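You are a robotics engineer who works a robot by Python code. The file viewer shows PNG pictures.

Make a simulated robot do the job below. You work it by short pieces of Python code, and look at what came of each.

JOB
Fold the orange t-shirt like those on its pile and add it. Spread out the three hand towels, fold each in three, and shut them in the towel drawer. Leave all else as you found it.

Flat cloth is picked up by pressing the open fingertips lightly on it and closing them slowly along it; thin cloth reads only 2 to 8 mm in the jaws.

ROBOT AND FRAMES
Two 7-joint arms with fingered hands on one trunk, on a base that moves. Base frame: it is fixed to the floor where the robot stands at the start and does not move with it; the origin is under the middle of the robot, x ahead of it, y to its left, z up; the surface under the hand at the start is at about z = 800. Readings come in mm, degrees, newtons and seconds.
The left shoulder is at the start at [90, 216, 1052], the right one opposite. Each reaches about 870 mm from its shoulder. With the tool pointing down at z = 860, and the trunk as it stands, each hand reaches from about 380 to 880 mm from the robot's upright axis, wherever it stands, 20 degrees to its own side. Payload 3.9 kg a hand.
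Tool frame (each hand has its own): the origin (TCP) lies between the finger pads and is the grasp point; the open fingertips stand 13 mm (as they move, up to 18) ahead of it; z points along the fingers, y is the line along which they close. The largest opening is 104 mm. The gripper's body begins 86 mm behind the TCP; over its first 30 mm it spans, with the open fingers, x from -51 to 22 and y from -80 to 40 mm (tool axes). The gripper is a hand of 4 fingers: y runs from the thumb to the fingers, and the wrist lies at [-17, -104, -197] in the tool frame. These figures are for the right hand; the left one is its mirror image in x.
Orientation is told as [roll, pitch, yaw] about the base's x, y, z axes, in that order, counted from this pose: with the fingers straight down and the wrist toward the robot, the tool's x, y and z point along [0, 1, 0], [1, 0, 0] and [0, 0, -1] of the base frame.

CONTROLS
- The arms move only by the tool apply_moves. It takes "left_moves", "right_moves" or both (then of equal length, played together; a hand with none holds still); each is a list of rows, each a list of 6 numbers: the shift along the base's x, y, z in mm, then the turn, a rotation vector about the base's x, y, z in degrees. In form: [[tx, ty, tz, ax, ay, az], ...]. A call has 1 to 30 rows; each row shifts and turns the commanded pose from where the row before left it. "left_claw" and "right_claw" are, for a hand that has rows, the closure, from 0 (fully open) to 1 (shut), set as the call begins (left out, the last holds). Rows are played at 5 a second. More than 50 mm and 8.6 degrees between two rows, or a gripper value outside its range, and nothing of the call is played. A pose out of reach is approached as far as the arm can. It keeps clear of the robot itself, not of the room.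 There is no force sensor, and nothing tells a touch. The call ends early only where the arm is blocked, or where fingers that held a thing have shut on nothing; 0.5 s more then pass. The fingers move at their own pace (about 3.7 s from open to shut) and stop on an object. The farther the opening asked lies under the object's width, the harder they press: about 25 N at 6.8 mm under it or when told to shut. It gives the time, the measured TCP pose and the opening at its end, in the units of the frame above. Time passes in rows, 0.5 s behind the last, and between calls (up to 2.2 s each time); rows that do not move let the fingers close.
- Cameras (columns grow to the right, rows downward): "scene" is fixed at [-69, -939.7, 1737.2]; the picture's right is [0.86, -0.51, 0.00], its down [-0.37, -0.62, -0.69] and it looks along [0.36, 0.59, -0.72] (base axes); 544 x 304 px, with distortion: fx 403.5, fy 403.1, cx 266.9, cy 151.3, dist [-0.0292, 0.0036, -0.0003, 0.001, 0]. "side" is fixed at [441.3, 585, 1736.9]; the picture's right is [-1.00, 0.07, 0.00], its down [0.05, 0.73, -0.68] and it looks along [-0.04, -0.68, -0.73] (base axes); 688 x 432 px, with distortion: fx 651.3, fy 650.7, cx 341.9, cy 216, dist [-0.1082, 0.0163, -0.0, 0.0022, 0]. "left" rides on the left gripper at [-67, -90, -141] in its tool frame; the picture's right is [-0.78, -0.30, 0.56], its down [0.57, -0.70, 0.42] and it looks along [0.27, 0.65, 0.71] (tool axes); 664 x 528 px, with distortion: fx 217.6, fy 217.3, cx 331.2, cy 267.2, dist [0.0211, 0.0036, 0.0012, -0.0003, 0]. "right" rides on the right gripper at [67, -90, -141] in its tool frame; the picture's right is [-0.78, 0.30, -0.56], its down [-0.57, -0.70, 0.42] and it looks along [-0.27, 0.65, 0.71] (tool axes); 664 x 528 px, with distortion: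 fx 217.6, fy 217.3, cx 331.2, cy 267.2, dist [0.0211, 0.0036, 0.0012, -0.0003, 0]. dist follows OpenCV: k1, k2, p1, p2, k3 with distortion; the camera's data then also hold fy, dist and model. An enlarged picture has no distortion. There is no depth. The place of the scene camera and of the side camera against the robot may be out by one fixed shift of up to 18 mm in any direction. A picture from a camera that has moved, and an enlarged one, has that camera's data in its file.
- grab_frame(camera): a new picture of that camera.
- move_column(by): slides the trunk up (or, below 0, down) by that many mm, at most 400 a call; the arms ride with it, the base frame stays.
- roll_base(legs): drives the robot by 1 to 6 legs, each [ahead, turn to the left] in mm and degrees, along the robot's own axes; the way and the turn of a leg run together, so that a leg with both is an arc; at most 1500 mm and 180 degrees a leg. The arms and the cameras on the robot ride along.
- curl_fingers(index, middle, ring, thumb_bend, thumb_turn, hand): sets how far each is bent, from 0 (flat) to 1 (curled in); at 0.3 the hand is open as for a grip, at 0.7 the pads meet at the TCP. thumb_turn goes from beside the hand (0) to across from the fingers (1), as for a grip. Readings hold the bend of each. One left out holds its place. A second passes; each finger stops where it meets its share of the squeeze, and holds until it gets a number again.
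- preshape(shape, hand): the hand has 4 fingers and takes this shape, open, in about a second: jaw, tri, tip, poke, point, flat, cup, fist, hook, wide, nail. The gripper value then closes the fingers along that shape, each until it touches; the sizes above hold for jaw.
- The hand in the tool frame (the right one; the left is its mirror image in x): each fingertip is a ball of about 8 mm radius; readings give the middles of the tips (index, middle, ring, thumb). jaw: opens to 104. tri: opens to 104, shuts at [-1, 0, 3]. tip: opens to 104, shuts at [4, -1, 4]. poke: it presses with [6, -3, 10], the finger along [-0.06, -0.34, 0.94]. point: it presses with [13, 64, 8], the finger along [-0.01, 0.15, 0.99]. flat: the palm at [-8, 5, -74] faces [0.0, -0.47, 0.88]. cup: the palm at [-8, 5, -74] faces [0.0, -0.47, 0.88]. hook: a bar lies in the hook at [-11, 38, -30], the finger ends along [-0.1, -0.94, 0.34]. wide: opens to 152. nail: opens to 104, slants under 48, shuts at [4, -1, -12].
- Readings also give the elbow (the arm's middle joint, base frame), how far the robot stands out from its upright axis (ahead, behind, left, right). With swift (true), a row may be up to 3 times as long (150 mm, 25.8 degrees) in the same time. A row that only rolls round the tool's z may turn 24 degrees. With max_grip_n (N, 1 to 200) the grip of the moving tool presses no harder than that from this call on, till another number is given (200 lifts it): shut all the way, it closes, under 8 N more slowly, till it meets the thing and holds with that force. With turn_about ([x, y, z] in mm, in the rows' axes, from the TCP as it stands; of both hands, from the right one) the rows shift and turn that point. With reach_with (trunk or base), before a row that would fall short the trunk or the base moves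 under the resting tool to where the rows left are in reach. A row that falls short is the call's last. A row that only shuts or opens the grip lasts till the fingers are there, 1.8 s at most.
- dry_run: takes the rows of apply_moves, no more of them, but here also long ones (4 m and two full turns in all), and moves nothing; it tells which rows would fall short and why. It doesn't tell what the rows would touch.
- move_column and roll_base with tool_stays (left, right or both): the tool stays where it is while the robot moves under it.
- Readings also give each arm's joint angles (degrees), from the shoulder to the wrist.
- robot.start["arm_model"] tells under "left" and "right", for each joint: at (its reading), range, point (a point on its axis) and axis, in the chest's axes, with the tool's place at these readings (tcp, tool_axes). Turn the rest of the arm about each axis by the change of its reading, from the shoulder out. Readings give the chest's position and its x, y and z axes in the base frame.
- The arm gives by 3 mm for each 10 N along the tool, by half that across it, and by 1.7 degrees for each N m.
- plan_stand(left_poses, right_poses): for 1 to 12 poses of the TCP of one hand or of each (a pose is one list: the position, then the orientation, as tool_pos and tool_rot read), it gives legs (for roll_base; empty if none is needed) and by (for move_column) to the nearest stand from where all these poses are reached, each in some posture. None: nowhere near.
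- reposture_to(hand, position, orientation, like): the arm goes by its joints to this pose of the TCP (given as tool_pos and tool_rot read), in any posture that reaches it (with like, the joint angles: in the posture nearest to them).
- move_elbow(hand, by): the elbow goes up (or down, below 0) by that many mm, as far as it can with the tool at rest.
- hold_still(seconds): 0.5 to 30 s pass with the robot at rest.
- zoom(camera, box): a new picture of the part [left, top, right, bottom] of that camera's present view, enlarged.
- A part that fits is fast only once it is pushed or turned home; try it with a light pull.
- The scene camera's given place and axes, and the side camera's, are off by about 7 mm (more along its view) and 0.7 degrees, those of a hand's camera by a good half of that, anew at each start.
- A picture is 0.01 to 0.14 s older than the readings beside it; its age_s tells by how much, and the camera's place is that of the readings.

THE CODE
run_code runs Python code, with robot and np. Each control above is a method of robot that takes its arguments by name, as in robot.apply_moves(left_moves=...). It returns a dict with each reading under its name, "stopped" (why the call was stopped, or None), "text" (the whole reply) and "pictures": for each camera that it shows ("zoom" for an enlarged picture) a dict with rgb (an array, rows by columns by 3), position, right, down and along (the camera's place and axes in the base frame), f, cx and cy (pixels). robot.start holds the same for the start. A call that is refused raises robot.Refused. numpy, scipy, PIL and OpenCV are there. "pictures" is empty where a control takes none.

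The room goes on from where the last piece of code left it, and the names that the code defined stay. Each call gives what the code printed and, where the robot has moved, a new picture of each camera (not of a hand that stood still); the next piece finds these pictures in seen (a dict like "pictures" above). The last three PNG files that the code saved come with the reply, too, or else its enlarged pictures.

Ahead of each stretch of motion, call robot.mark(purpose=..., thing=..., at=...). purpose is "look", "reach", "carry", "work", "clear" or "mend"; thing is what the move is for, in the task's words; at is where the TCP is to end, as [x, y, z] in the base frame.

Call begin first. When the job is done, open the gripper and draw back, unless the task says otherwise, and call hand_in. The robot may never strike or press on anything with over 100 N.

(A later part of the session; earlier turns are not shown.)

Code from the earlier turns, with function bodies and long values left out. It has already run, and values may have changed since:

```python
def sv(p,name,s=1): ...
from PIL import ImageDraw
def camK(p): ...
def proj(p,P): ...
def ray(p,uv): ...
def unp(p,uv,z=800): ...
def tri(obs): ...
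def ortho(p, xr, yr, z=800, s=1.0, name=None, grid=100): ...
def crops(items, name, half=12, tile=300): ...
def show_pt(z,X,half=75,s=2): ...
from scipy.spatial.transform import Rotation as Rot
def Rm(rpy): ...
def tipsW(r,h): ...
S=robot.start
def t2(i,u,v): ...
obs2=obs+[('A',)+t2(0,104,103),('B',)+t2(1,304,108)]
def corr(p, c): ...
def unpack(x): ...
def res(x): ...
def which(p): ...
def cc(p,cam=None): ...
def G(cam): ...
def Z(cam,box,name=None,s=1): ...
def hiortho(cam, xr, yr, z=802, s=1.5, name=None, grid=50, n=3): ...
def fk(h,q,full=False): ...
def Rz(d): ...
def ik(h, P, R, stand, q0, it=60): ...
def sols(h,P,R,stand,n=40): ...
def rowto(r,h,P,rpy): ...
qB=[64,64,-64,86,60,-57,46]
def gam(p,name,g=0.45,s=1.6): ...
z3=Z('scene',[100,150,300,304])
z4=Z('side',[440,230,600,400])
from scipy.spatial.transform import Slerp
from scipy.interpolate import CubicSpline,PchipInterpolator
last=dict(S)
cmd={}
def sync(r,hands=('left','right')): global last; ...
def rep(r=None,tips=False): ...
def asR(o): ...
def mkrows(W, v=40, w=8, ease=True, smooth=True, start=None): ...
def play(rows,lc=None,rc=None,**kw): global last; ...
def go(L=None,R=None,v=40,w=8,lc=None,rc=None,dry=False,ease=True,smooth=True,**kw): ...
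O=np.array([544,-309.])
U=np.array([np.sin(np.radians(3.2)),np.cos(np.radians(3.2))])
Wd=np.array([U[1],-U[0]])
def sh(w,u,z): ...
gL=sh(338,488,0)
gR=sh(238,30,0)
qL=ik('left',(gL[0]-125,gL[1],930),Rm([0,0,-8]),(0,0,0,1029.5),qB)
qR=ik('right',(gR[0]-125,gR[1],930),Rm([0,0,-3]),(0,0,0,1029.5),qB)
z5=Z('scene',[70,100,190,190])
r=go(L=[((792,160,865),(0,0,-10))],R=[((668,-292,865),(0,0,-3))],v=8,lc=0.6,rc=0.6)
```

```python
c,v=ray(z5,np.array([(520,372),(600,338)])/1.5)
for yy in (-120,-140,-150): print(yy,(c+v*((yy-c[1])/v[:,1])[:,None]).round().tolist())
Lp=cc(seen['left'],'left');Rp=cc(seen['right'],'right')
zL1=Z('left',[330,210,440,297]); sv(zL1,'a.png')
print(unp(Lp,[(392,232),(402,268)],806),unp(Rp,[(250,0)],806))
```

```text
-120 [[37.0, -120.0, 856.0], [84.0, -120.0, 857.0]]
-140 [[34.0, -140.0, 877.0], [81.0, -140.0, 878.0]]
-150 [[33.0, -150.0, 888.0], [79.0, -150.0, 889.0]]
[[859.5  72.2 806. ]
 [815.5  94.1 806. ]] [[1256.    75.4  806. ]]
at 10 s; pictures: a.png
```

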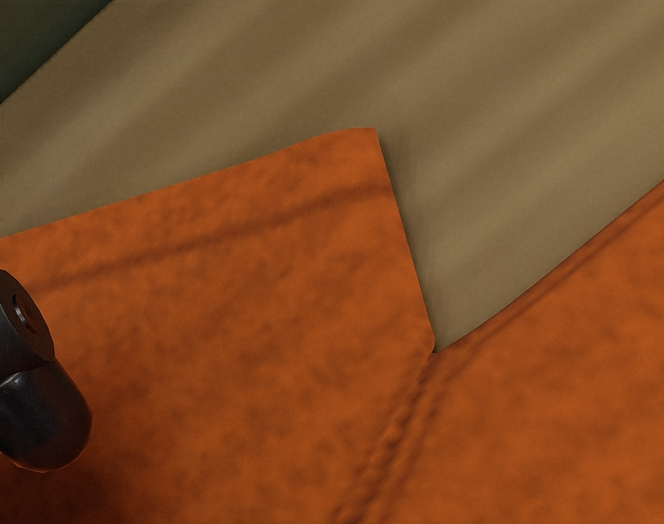

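```python
robot.mark(purpose='reach',thing='orange t-shirt, far sleeve and hem corner',at=[902,160,865])
r=robot.roll_base(legs=[[110,0]]); sync(r); rep()
print(r['text'][:200])
```

```text
t 16.3 stopped stopped in leg 1: the robot was blocked (the scanner: something stands in an arm's way); the commanded pose is now the measured one base [108.2, -0.3, -0.1] chest [108.7, -0.5, 1027.3]
  left [899.8, 158.4, 864.4] [0.0, 0.1, -9.8] gap 42.0 q [77, 40, -62, 62, 66, -61, 29] el [472, 316, 1024]
  right [775.6, -292.8, 865.1] [0.2, 0.2, -3.2] gap 41.8 q [61, 75, -57, 103, 62, -64, 51] el [357, -463, 1037]
time: 16.3
left_tool_pos: [899.8, 158.4, 864.4]
left_tool_rot: [0.0, 0.1, -9.8]
left_finger_gap: 42.0
left_shape: jaw
left_bend: [0.54, 0.54, 0.54, 0.53, 1.0]
left_fingertips: [[-8.8, 28.9, 3.8], [10.
at 16 s; pictures: scene, right, left, side
```

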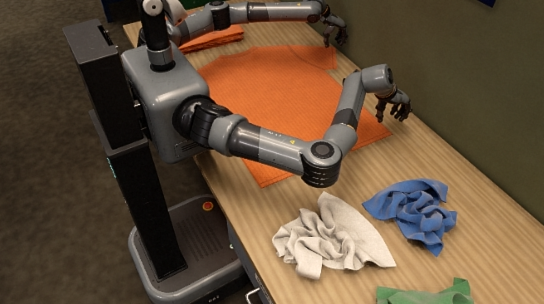

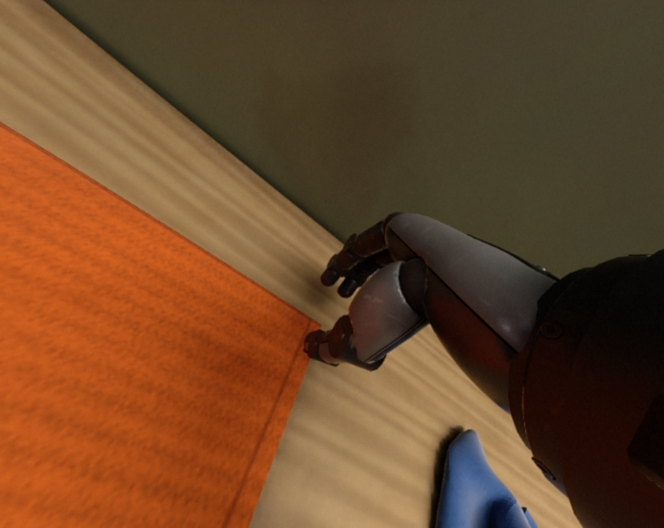

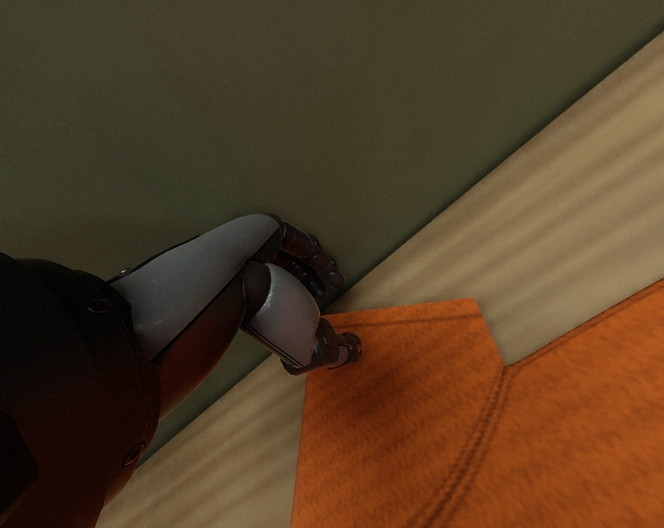

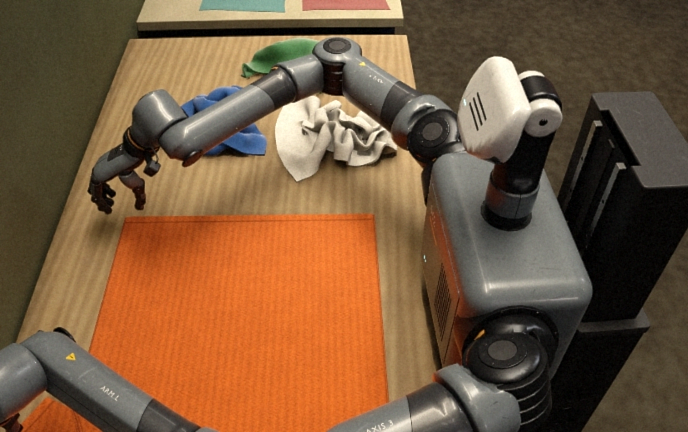

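```python
zL2=Z('left',[430,280,540,380]); sv(zL2,'a.png')
zR2=Z('right',[250,270,360,357]); sv(zR2,'b.png')
print(zL2['rgb'].shape)
```

```text
(524, 664, 3)
at 16 s; pictures: a.png, b.png
```

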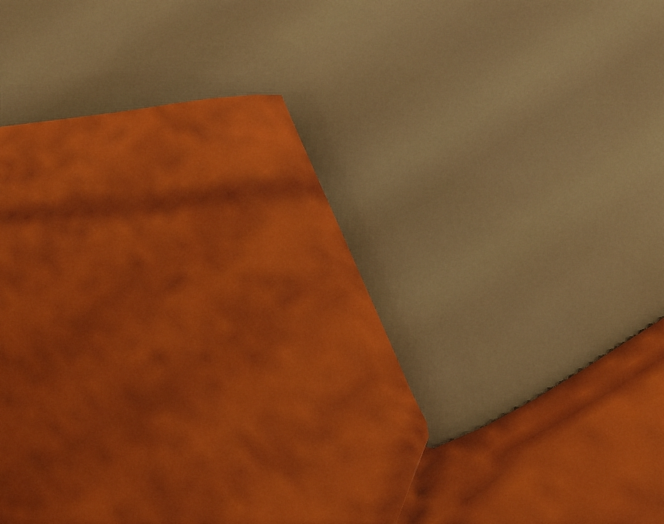

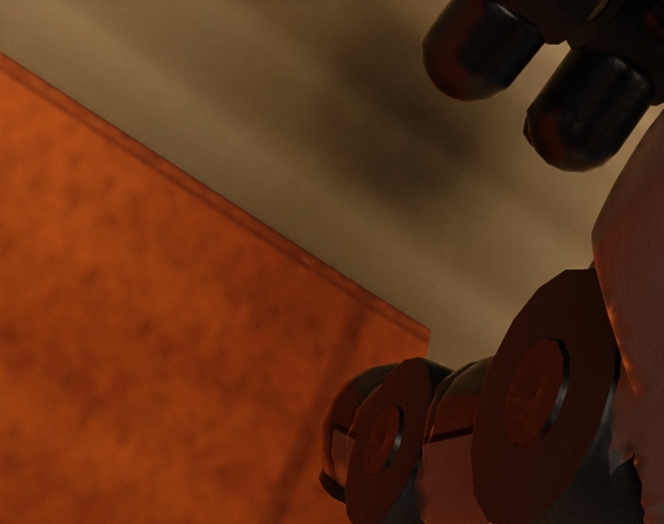

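```python
print(tri([(zL1,(374,128)),(zL2,(282,96))]))
print(tri([(zL1,(433,350)),(zL2,(429,438))]))
o=[(cc(z,cam),uv) for k,cam,z,uv in obs2 if k=='A' and cam=='right']
print(tri(o+[(zR2,(431,331))]), unp(zR2,(431,331),805))
robot.mark(purpose='reach',thing='orange t-shirt, far sleeve and hem corner',at=[898,172,815])
r=go(L=[((898,172,835),(0,0,-15)),((898,172,817),None)],R=[((779,-294,835),(0,0,-3)),((779,-294,817),None)],v=12); rep(tips=True)
```

```text
(array([859.2,  71.9, 807.6]), [0.1, 0.1])
(array([816.3,  94. , 804.7]), [0.4, 0.4])
(array([ 793.6, -321.9,  801.6]), [0.9, 0.9]) [[ 791.2 -319.5  805. ]]
t 17.9 stopped None base [108.2, -0.3, -0.1] chest [108.6, -0.6, 1027.4]
  left [898.6, 171.6, 818.6] [0.2, -0.3, -15.0] gap 42.0 q [72, 40, -62, 61, 67, -56, 22] el [467, 325, 1002]
     bend [0.54, 0.54, 0.54, 0.53, 1.0] tips [[-8.8, 28.9, 3.8], [11.2, 28.0, 4.1], [31.4, 29.5, -0.4], [0.6, -29.3, 2.9]] cmd [898. 172. 817.]
  right [779.3, -293.7, 816.7] [0.1, 0.2, -3.2] gap 41.8 q [57, 72, -59, 101, 57, -60, 52] el [359, -461, 1017]
     bend [0.54, 0.54, 0.54, 0.54, 1.0] tips [[9.9, 27.6, 3.5], [-11.2, 28.7, 3.7], [-32.3, 28.5, 0.8], [0.4, -30.1, 3.5]] cmd [ 779. -294.  817.]
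at 18 s; pictures: scene, right, left, side
```

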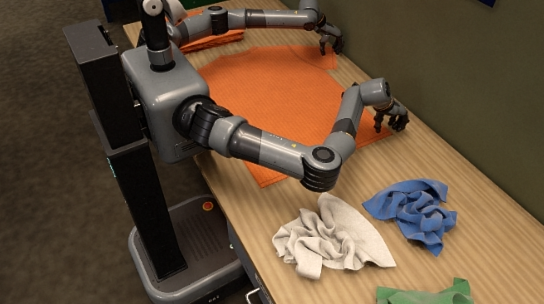

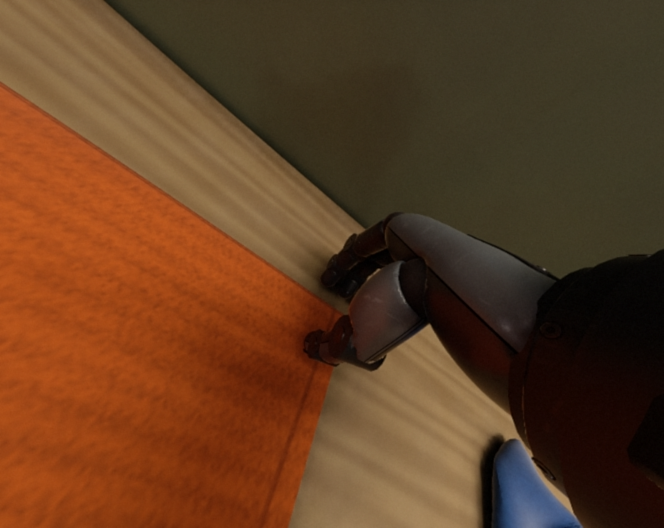

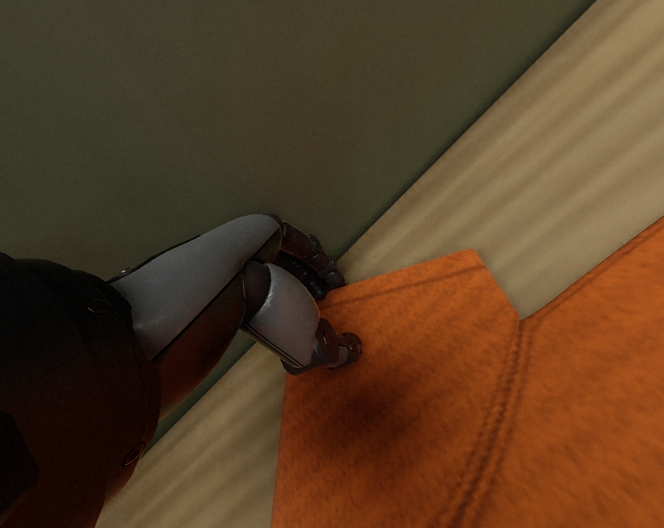

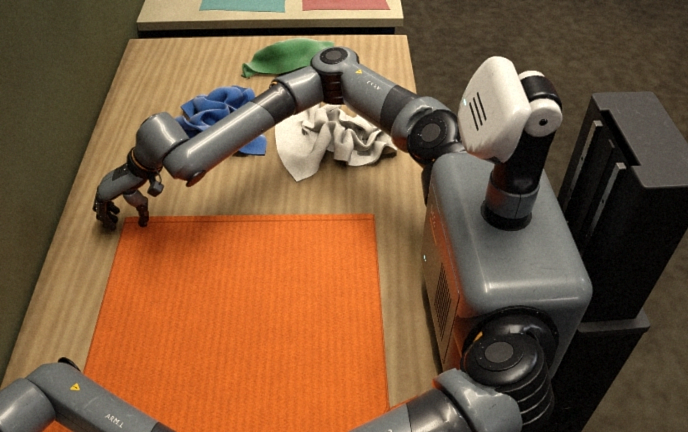

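```python
r=go(L=[((898,172,814),None)],R=[((779,-294,812),None)],v=5); rep(tips=True)
zR=Z('right',[270,240,400,380],'a.png'); zL=Z('left',[270,240,400,380],'b.png')
```

```text
t 18.5 stopped None base [108.2, -0.3, -0.1] chest [108.2, -0.7, 1027.4]
  left [898.3, 171.7, 818.1] [0.2, -0.5, -15.0] gap 42.2 q [72, 41, -62, 61, 66, -55, 22] el [466, 325, 1001]
     bend [0.54, 0.54, 0.54, 0.53, 1.0] tips [[-8.8, 28.9, 3.8], [11.3, 29.3, 4.0], [31.4, 29.5, -0.4], [0.6, -29.3, 2.9]] cmd [898. 172. 814.]
  right [778.7, -293.7, 812.2] [0.2, 0.1, -3.2] gap 41.8 q [56, 72, -59, 101, 57, -59, 53] el [359, -461, 1015]
     bend [0.54, 0.54, 0.54, 0.54, 1.0] tips [[9.9, 27.6, 3.5], [-11.2, 28.7, 3.7], [-32.3, 28.5, 0.8], [0.4, -30.1, 3.5]] cmd [ 779. -294.  812.]
at 18 s; pictures: scene, right, side, a.png, b.png
```

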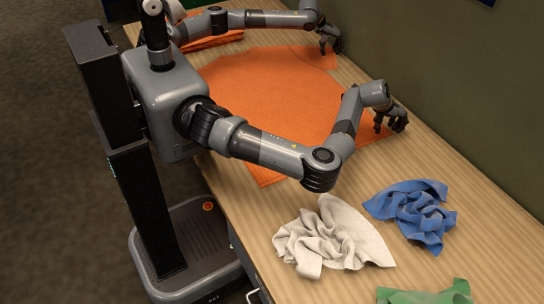

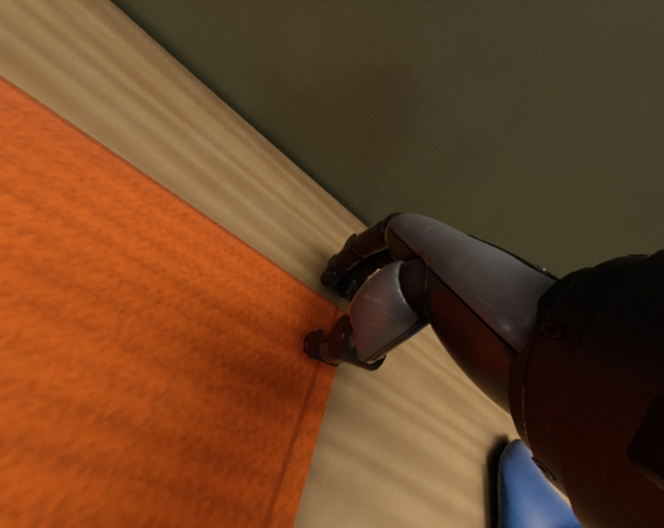

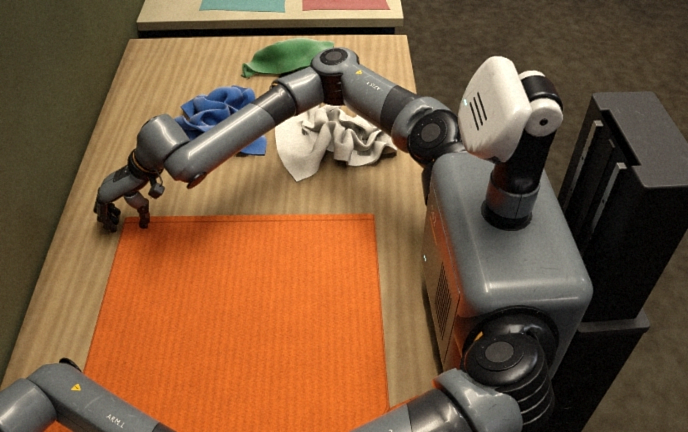

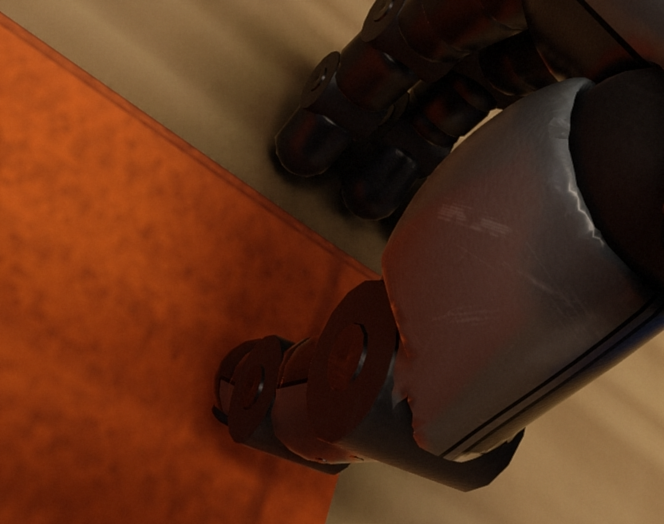

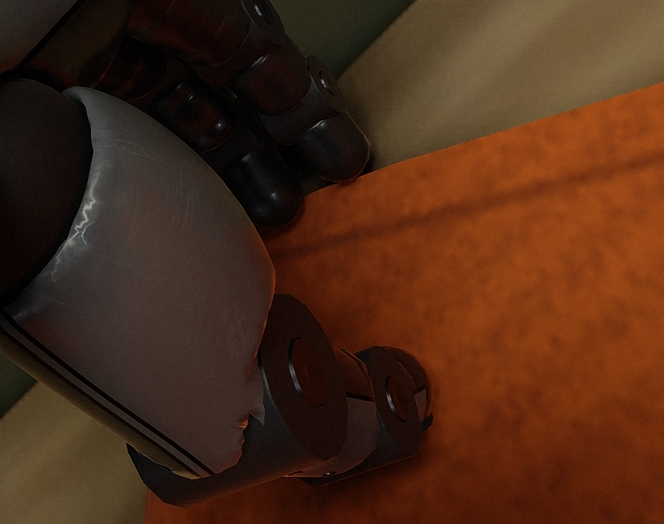

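```python
robot.mark(purpose='work',thing='orange t-shirt: pinch far side',at=[888,175,815])
r=go(L=[((898,172,814.5),None)],R=[((779,-294,809),None)],v=5); rep()
def line(h,d,n): return np.tile(np.r_[np.array(d,float)/n,0,0,0],(n,1))
rows={'left':np.r_[line('left',(-10,2.7,0),7),np.zeros((2,6))],'right':np.r_[line('right',(-13,0.7,0),7),np.zeros((2,6))]}
r=play(rows,lc=1,rc=1); rep(tips=True)
zR=Z('right',[270,240,400,380],'a.png'); zL=Z('left',[270,240,400,380],'b.png')
```

```text
t 19.2 stopped None base [108.2, -0.3, -0.1] chest [107.8, -0.4, 1027.7]
  left [898.1, 171.7, 818.6] [0.2, -0.5, -15.0] gap 41.0 q [72, 41, -62, 61, 66, -55, 22] el [466, 325, 1001]
  right [778.6, -293.9, 811.7] [0.2, 0.1, -3.2] gap 41.8 q [56, 72, -59, 101, 57, -59, 52] el [359, -460, 1015]
t 21.5 stopped None base [108.2, -0.3, -0.1] chest [107.3, -0.3, 1027.6]
  left [887.8, 174.4, 818.9] [-0.1, -0.1, -15.0] gap 0.0 q [71, 43, -61, 65, 66, -56, 24] el [461, 337, 1000]
     bend [0.69, 0.71, 0.72, 0.7, 1.0] tips [[-7.5, 3.8, 3.7], [11.2, 2.6, 4.1], [28.8, -0.4, -0.6], [0.8, -9.2, 4.4]] cmd [888.  174.7 814.5]
  right [764.7, -292.5, 812.2] [0.2, 0.0, -3.2] gap 0.0 q [55, 74, -58, 105, 56, -59, 54] el [349, -467, 1017]
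     bend [0.7, 0.71, 0.72, 0.68, 1.0] tips [[6.9, 1.3, 3.8], [-11.9, 2.0, 4.1], [-28.9, 0.3, 0.4], [-0.8, -11.5, 3.5]] cmd [ 766.  -293.3  809. ]
at 22 s; pictures: scene, right, left, side, a.png, b.png
```

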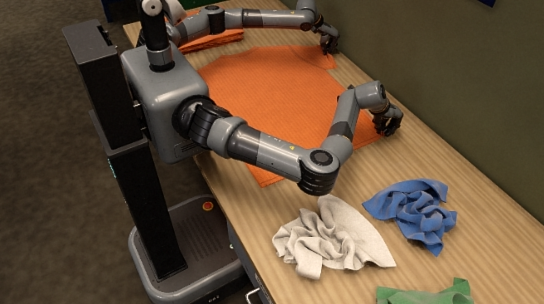

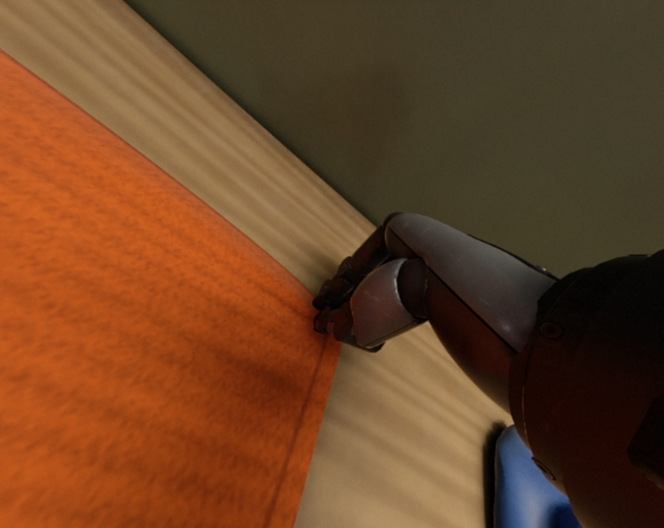

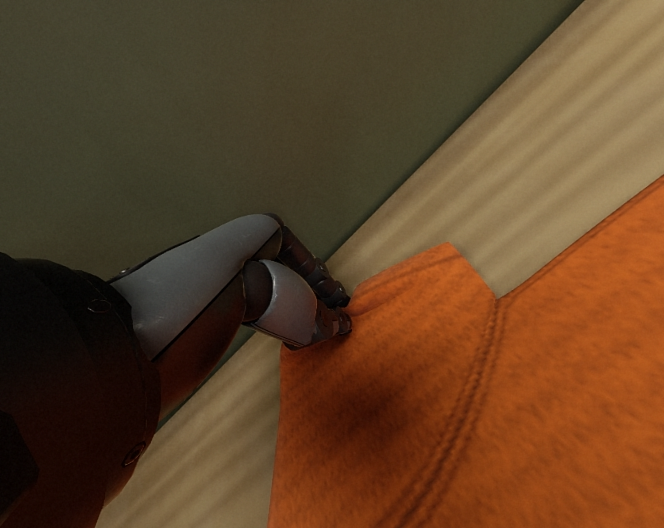

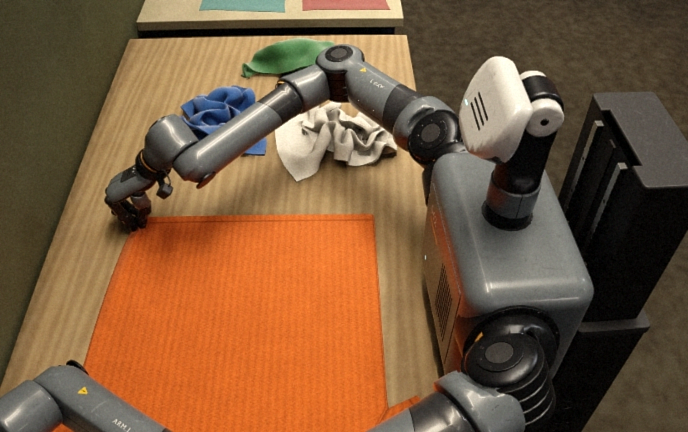

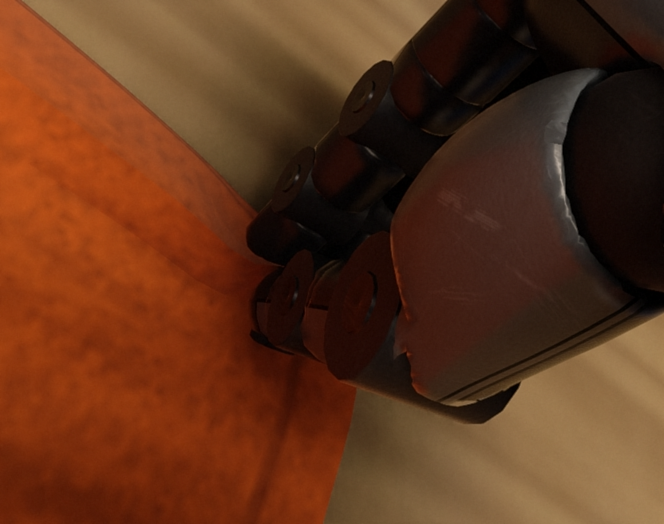

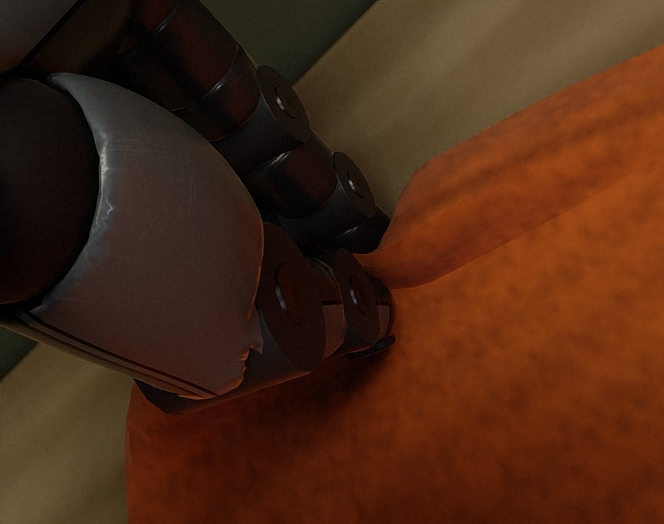

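```python
def arcpt(w0,w1,u,H,th,z0=815,z1=826):
    c=(w0+w1)/2; r=(w0-w1)/2; t=np.radians(th)
    return sh(c+r*np.cos(t),u,z0+(z1-z0)*th/180+H*np.sin(t))
def fL(th): return (arcpt(316,-27,501,135,th,818,830),(0,-32*th/180,-15+25*th/180))
def fR(th): return (arcpt(220,64,29,60,th,812,822),(0,-32*th/180,-3))
robot.mark(purpose='work',thing='orange t-shirt: fold far side in',at=[float(a) for a in fL(180)[0]])
r=go(L=[fL(t) for t in (12,25,40,53)],R=[fR(t) for t in (20,40,60,80)],v=22); rep(tips=True)
```

```text
t 23.7 stopped None base [108.2, -0.3, -0.1] chest [109.0, -0.4, 1026.8]
  left [819.7, 177.2, 929.7] [0.3, -9.4, -7.7] gap 0.0 q [69, 62, -56, 99, 56, -64, 49] el [411, 417, 1033]
     bend [0.69, 0.71, 0.72, 0.7, 1.0] tips [[-7.5, 3.8, 3.7], [11.2, 2.6, 4.1], [28.8, -0.4, -0.6], [0.8, -9.2, 4.4]] cmd [819.3 177.4 929.3]
  right [701.2, -289.2, 875.2] [-0.1, -14.5, -2.9] gap 0.0 q [45, 95, -53, 129, 40, -51, 74] el [265, -501, 1070]
     bend [0.7, 0.71, 0.72, 0.69, 1.0] tips [[6.9, 1.3, 3.8], [-11.4, 2.5, 3.7], [-28.9, 0.3, 0.4], [-0.5, -11.1, 3.2]] cmd [ 700.9 -288.7  875.5]
at 24 s; pictures: scene, right, left, side
```

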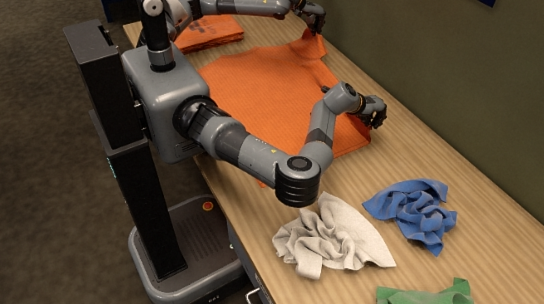

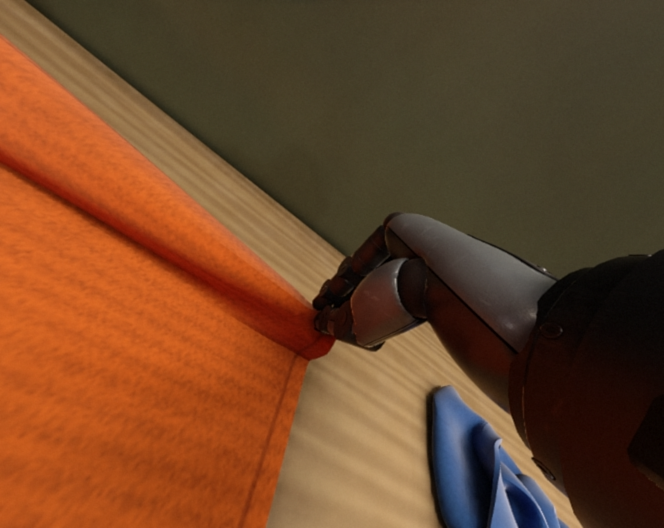

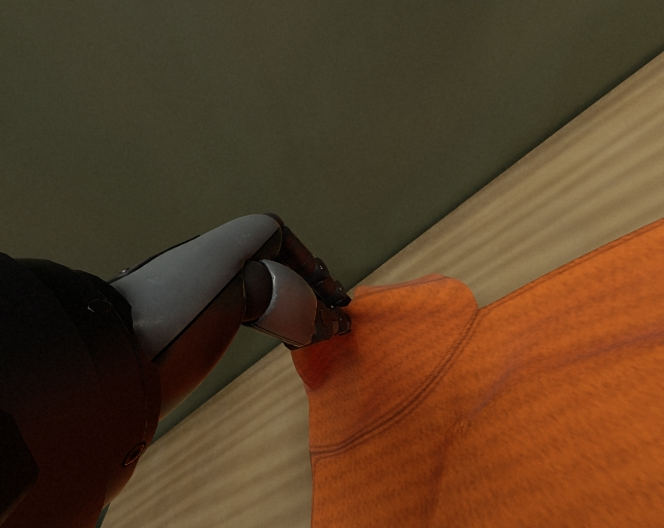

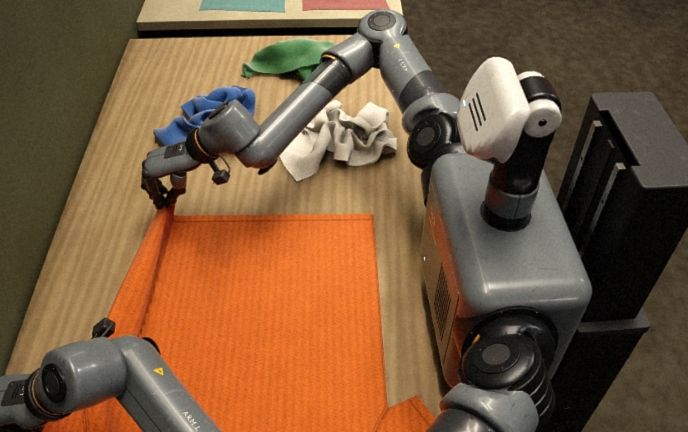

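```python
r=robot.roll_base(legs=[[-205,0]],tool_stays='right'); sync(r); rep()
```

```text
t 29.0 stopped None base [-96.9, -2.5, 0.1] chest [-98.2, -0.4, 1026.0]
  left [611.9, 179.3, 929.2] [0.3, -9.3, -7.6] gap 0.0 q [69, 62, -56, 99, 56, -64, 48] el [202, 417, 1033]
  right [699.2, -286.8, 874.8] [-0.2, -14.0, -2.7] gap 0.0 q [67, 57, -60, 76, 50, -50, 46] el [215, -401, 1009]
at 29 s; pictures: scene, left, side
```

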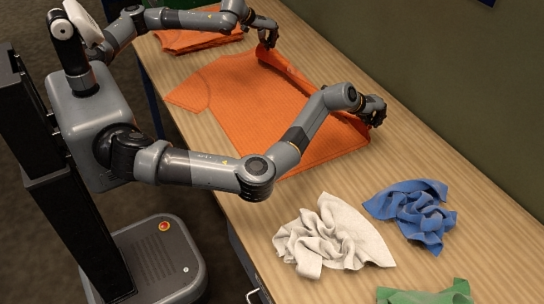

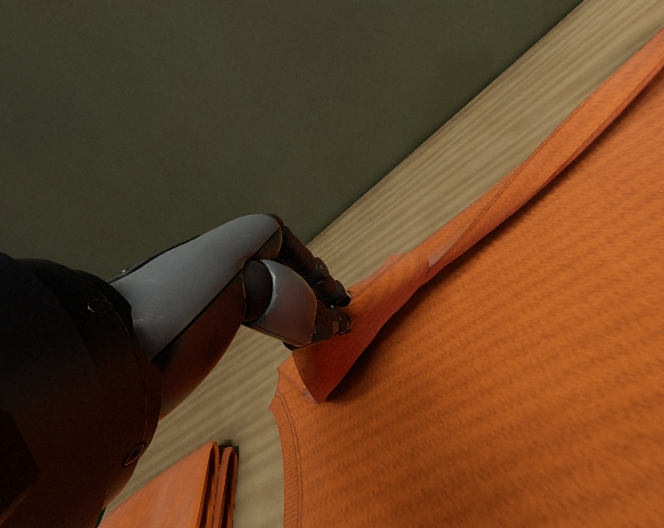

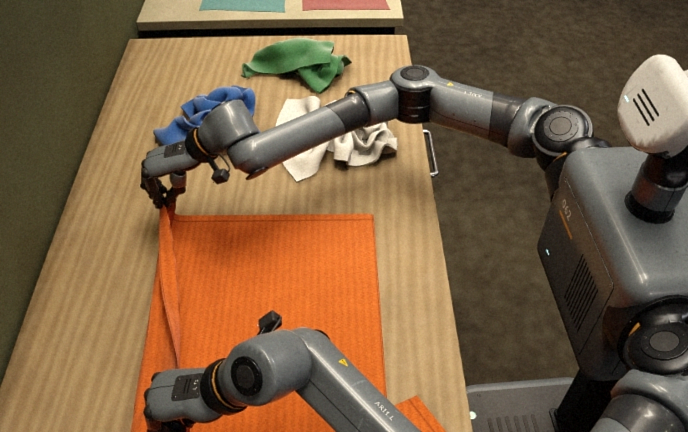

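```python
r=go(L=[fL(t) for t in (140,153,166)],R=[fR(t) for t in (110,140,168)],v=22); rep()
def shline(I,xr,yr,s,ws=(137,-137,0),col=(0,255,255,160)):
    D=ImageDraw.Draw(I,'RGBA')
    for w in ws:
        a=sh(w,-30,0);b=sh(w,730,0)
        D.line([(yr[1]-a[1])*s,(xr[1]-a[0])*s,(yr[1]-b[1])*s,(xr[1]-b[0])*s],fill=col)
    return I
I=hiortho('scene',(150,900),(-400,500),z=807,s=1.4,n=4); shline(I,(150,900),(-400,500),1.4).save('a.png')
I=hiortho('side',(150,900),(-400,200),z=807,s=1.4,n=3); shline(I,(150,900),(-400,200),1.4).save('b.png')
```

```text
t 32.0 stopped None base [-96.8, -2.5, 0.1] chest [-98.6, -0.3, 1026.0]
  left [549.3, 192.7, 862.0] [-0.1, -29.5, 8.1] gap 0.0 q [48, 68, -60, 120, 7, -68, 88] el [146, 457, 975]
  right [611.3, -283.4, 834.4] [-0.1, -30.0, -3.0] gap 0.0 q [40, 70, -53, 104, 8, -43, 80] el [123, -469, 965]
at 37 s; pictures: scene, right, left, side, a.png, b.png
```

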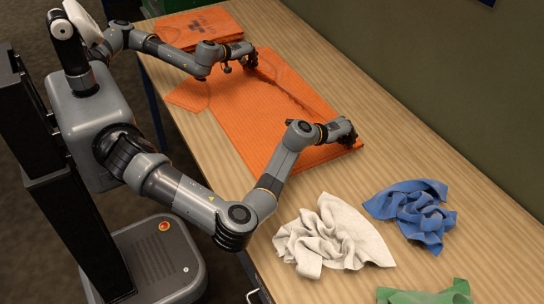

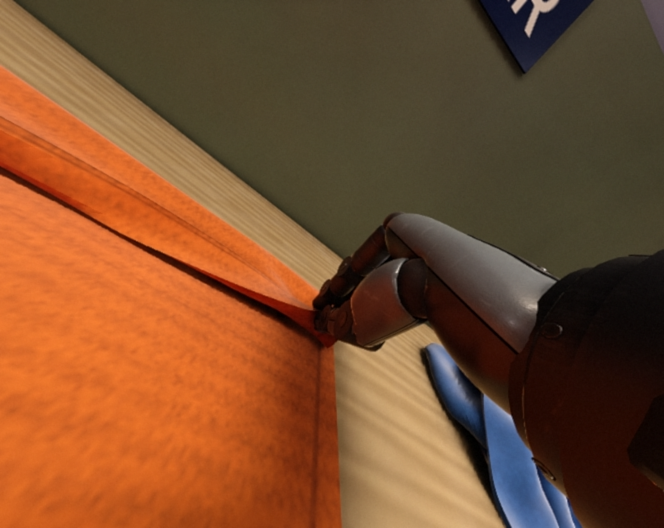

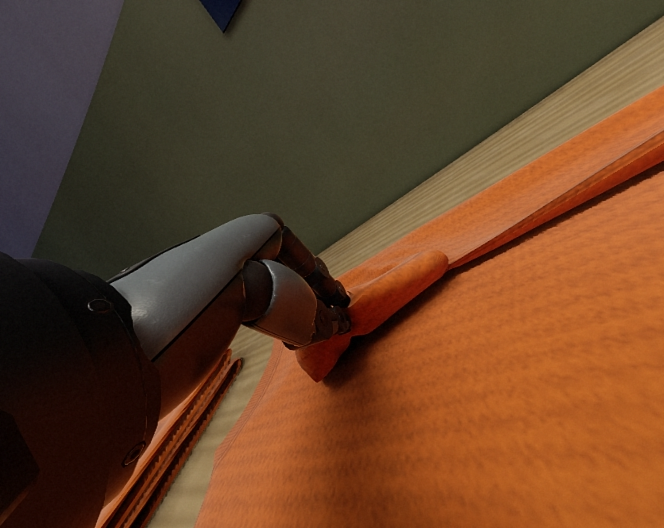

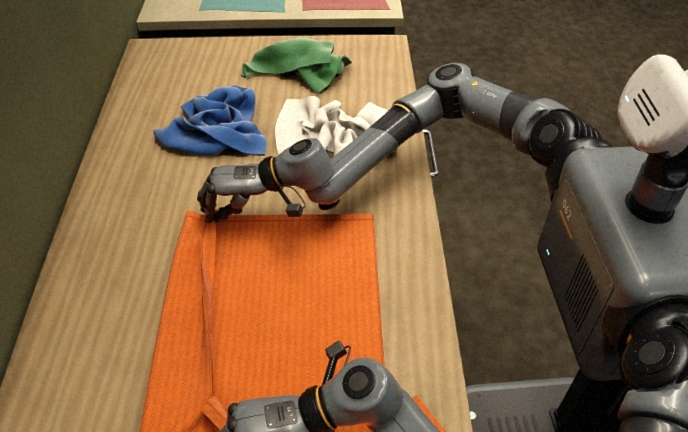

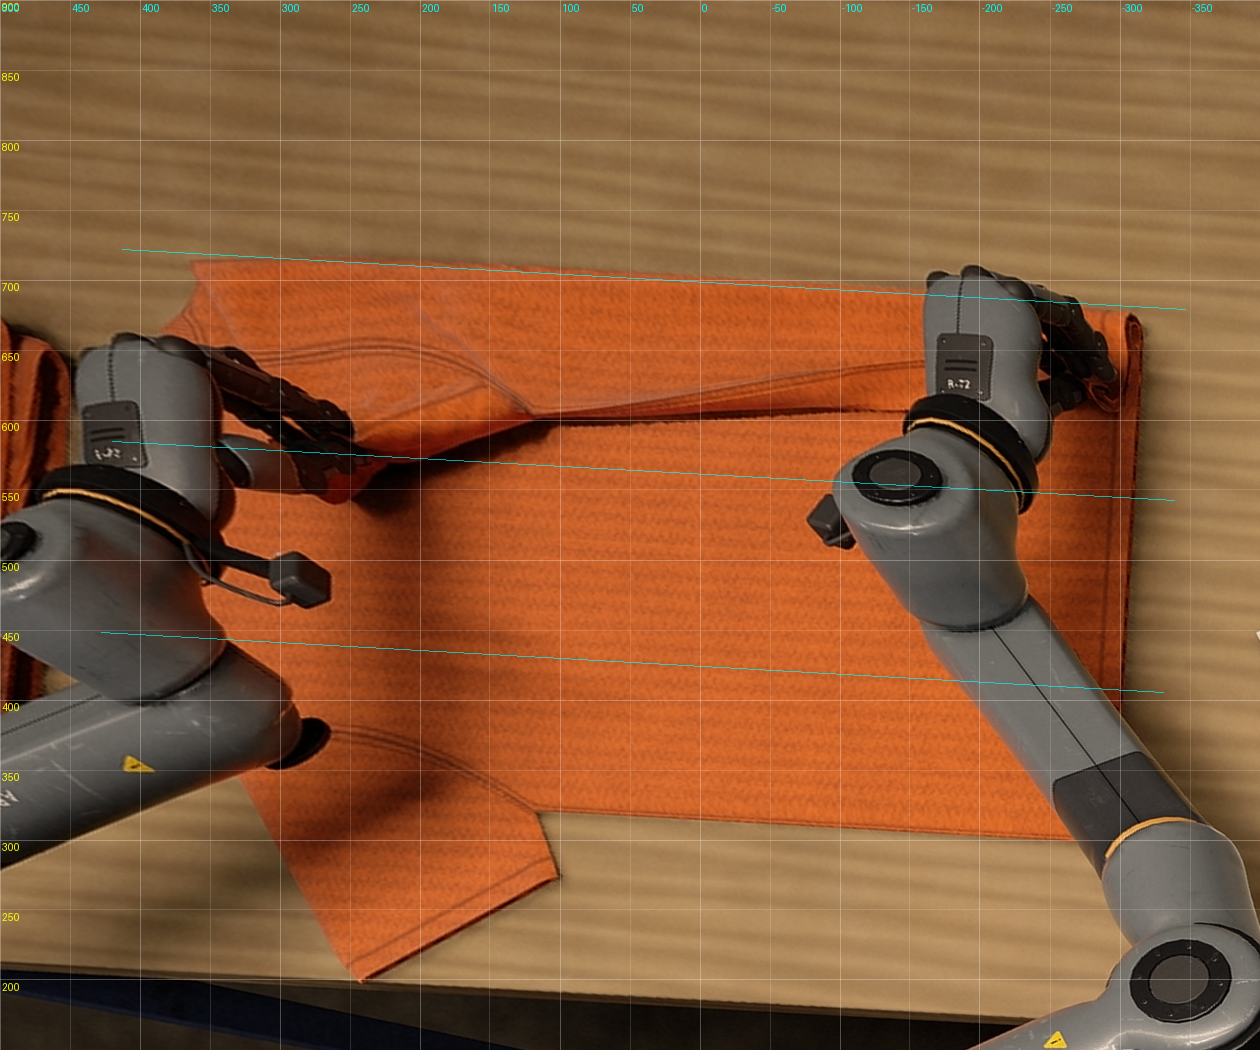

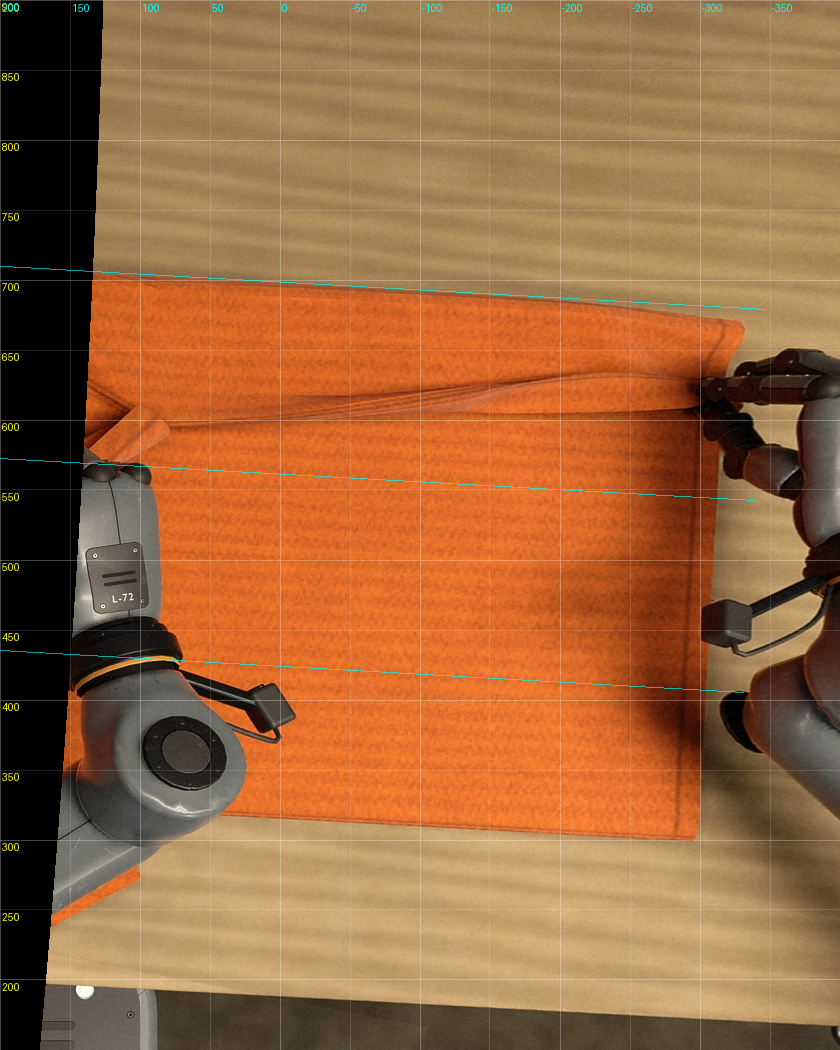

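```python
r=go(L=[(sh(-25,501,834),(0,-35,12))],R=[(sh(67,29,825),(0,-35,-3))],v=14); rep()
robot.mark(purpose='clear',thing='orange t-shirt, far side',at=[float(a) for a in sh(-90,501,860)])
r=go(L=[(sh(-33,501,839),None),(sh(-60,501,842),(0,-28,10)),(sh(-100,501,862),(0,-18,8))],R=[(sh(59,29,830),None),(sh(32,29,833),(0,-28,-3)),(sh(-10,29,853),(0,-18,-3))],v=12,w=4,lc=0.62,rc=0.62); rep()
I=hiortho('scene',(150,900),(-400,500),z=807,s=1.4,n=4); shline(I,(150,900),(-400,500),1.4).save('a.png')
```

```text
t 39.6 stopped None base [-96.8, -2.5, 0.1] chest [-98.6, -0.5, 1026.1]
  left [546.6, 192.3, 834.6] [0.0, -35.1, 11.8] gap 0.0 q [44, 64, -63, 117, -7, -71, 95] el [145, 449, 947]
  right [612.1, -283.9, 826.1] [0.1, -34.9, -3.3] gap 0.0 q [35, 68, -50, 102, -4, -40, 86] el [115, -467, 944]
t 41.8 stopped None base [-96.8, -2.5, 0.1] chest [-98.5, -0.3, 1026.4]
  left [471.5, 197.1, 862.0] [-0.1, -18.1, 8.0] gap 39.8 q [45, 78, -55, 135, 23, -74, 86] el [113, 481, 1004]
  right [535.4, -278.8, 853.1] [0.3, -18.2, -3.2] gap 39.0 q [42, 84, -51, 121, 30, -52, 74] el [90, -493, 1021]
at 42 s; pictures: scene, right, left, side, a.png
```

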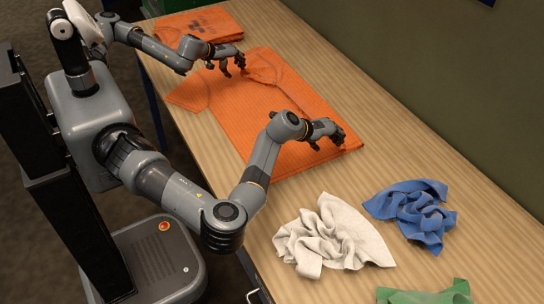

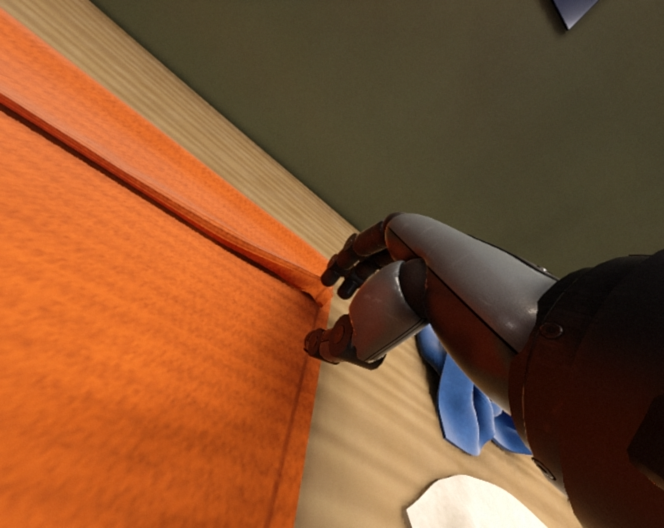

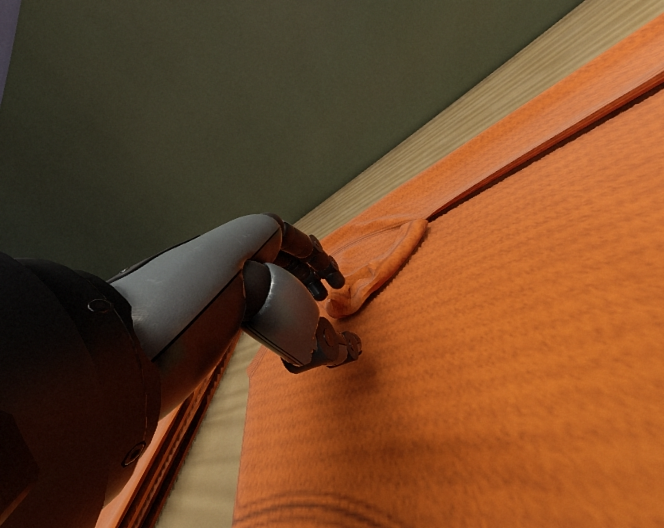

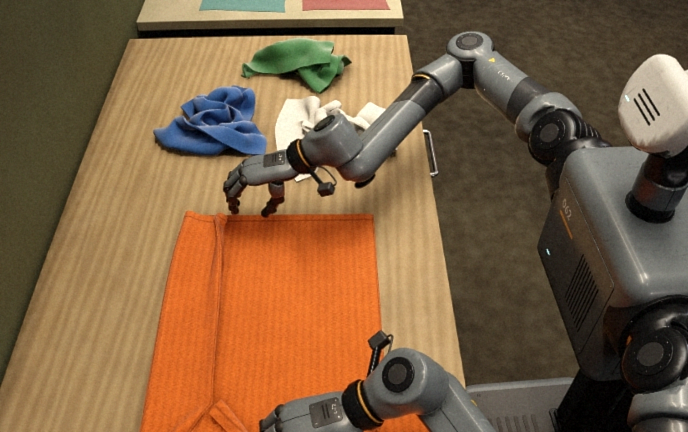

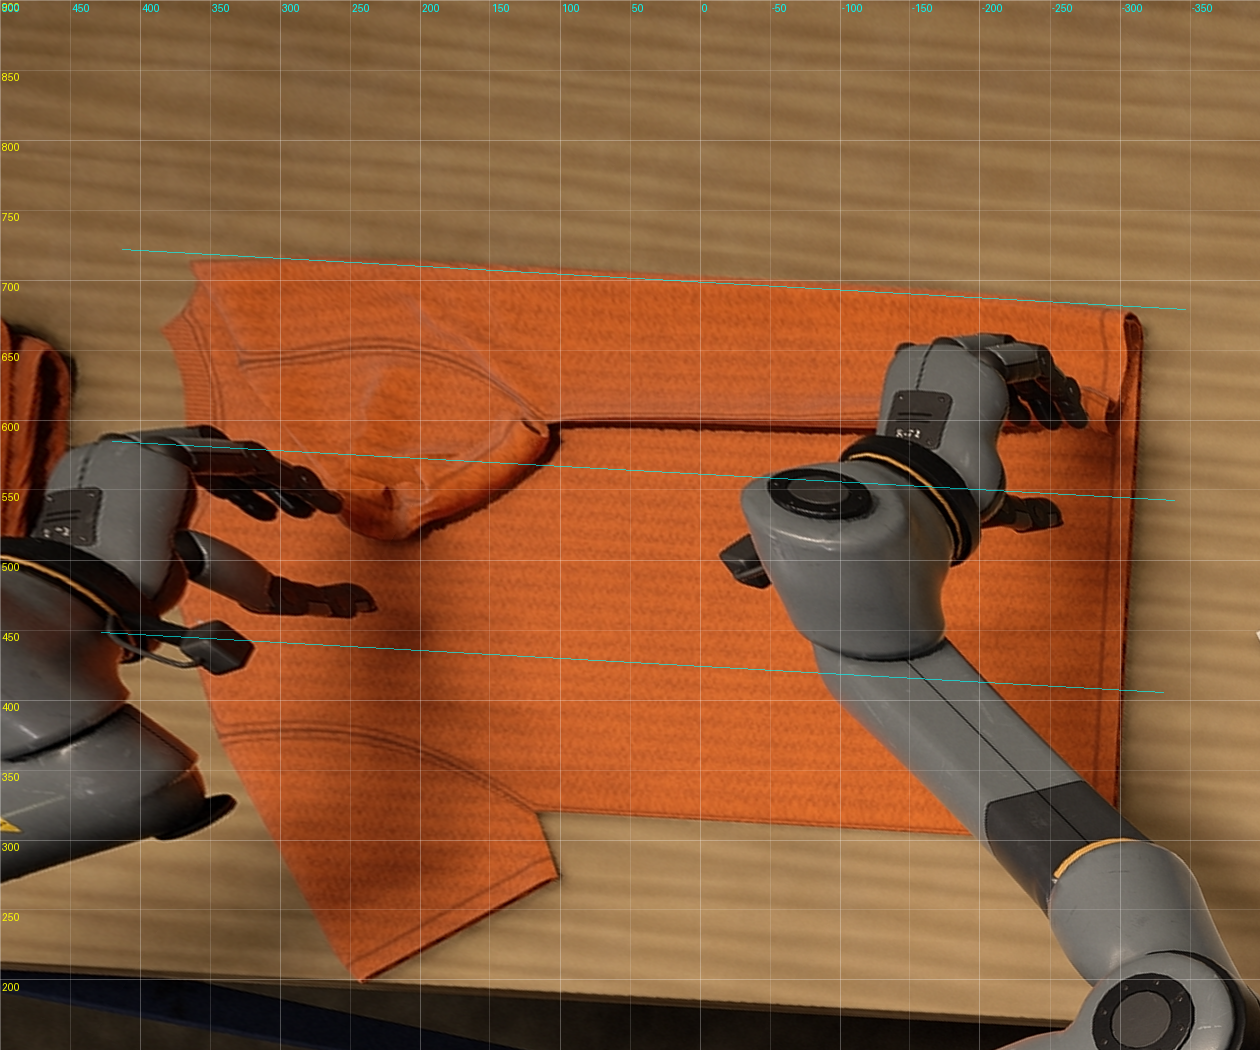

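```python
zs=Z('scene',[225,50,305,100],'a.png',2); zl=Z('left',[310,200,450,330],'b.png',1.5)
```

```text
at 42 s; pictures: a.png, b.png
```

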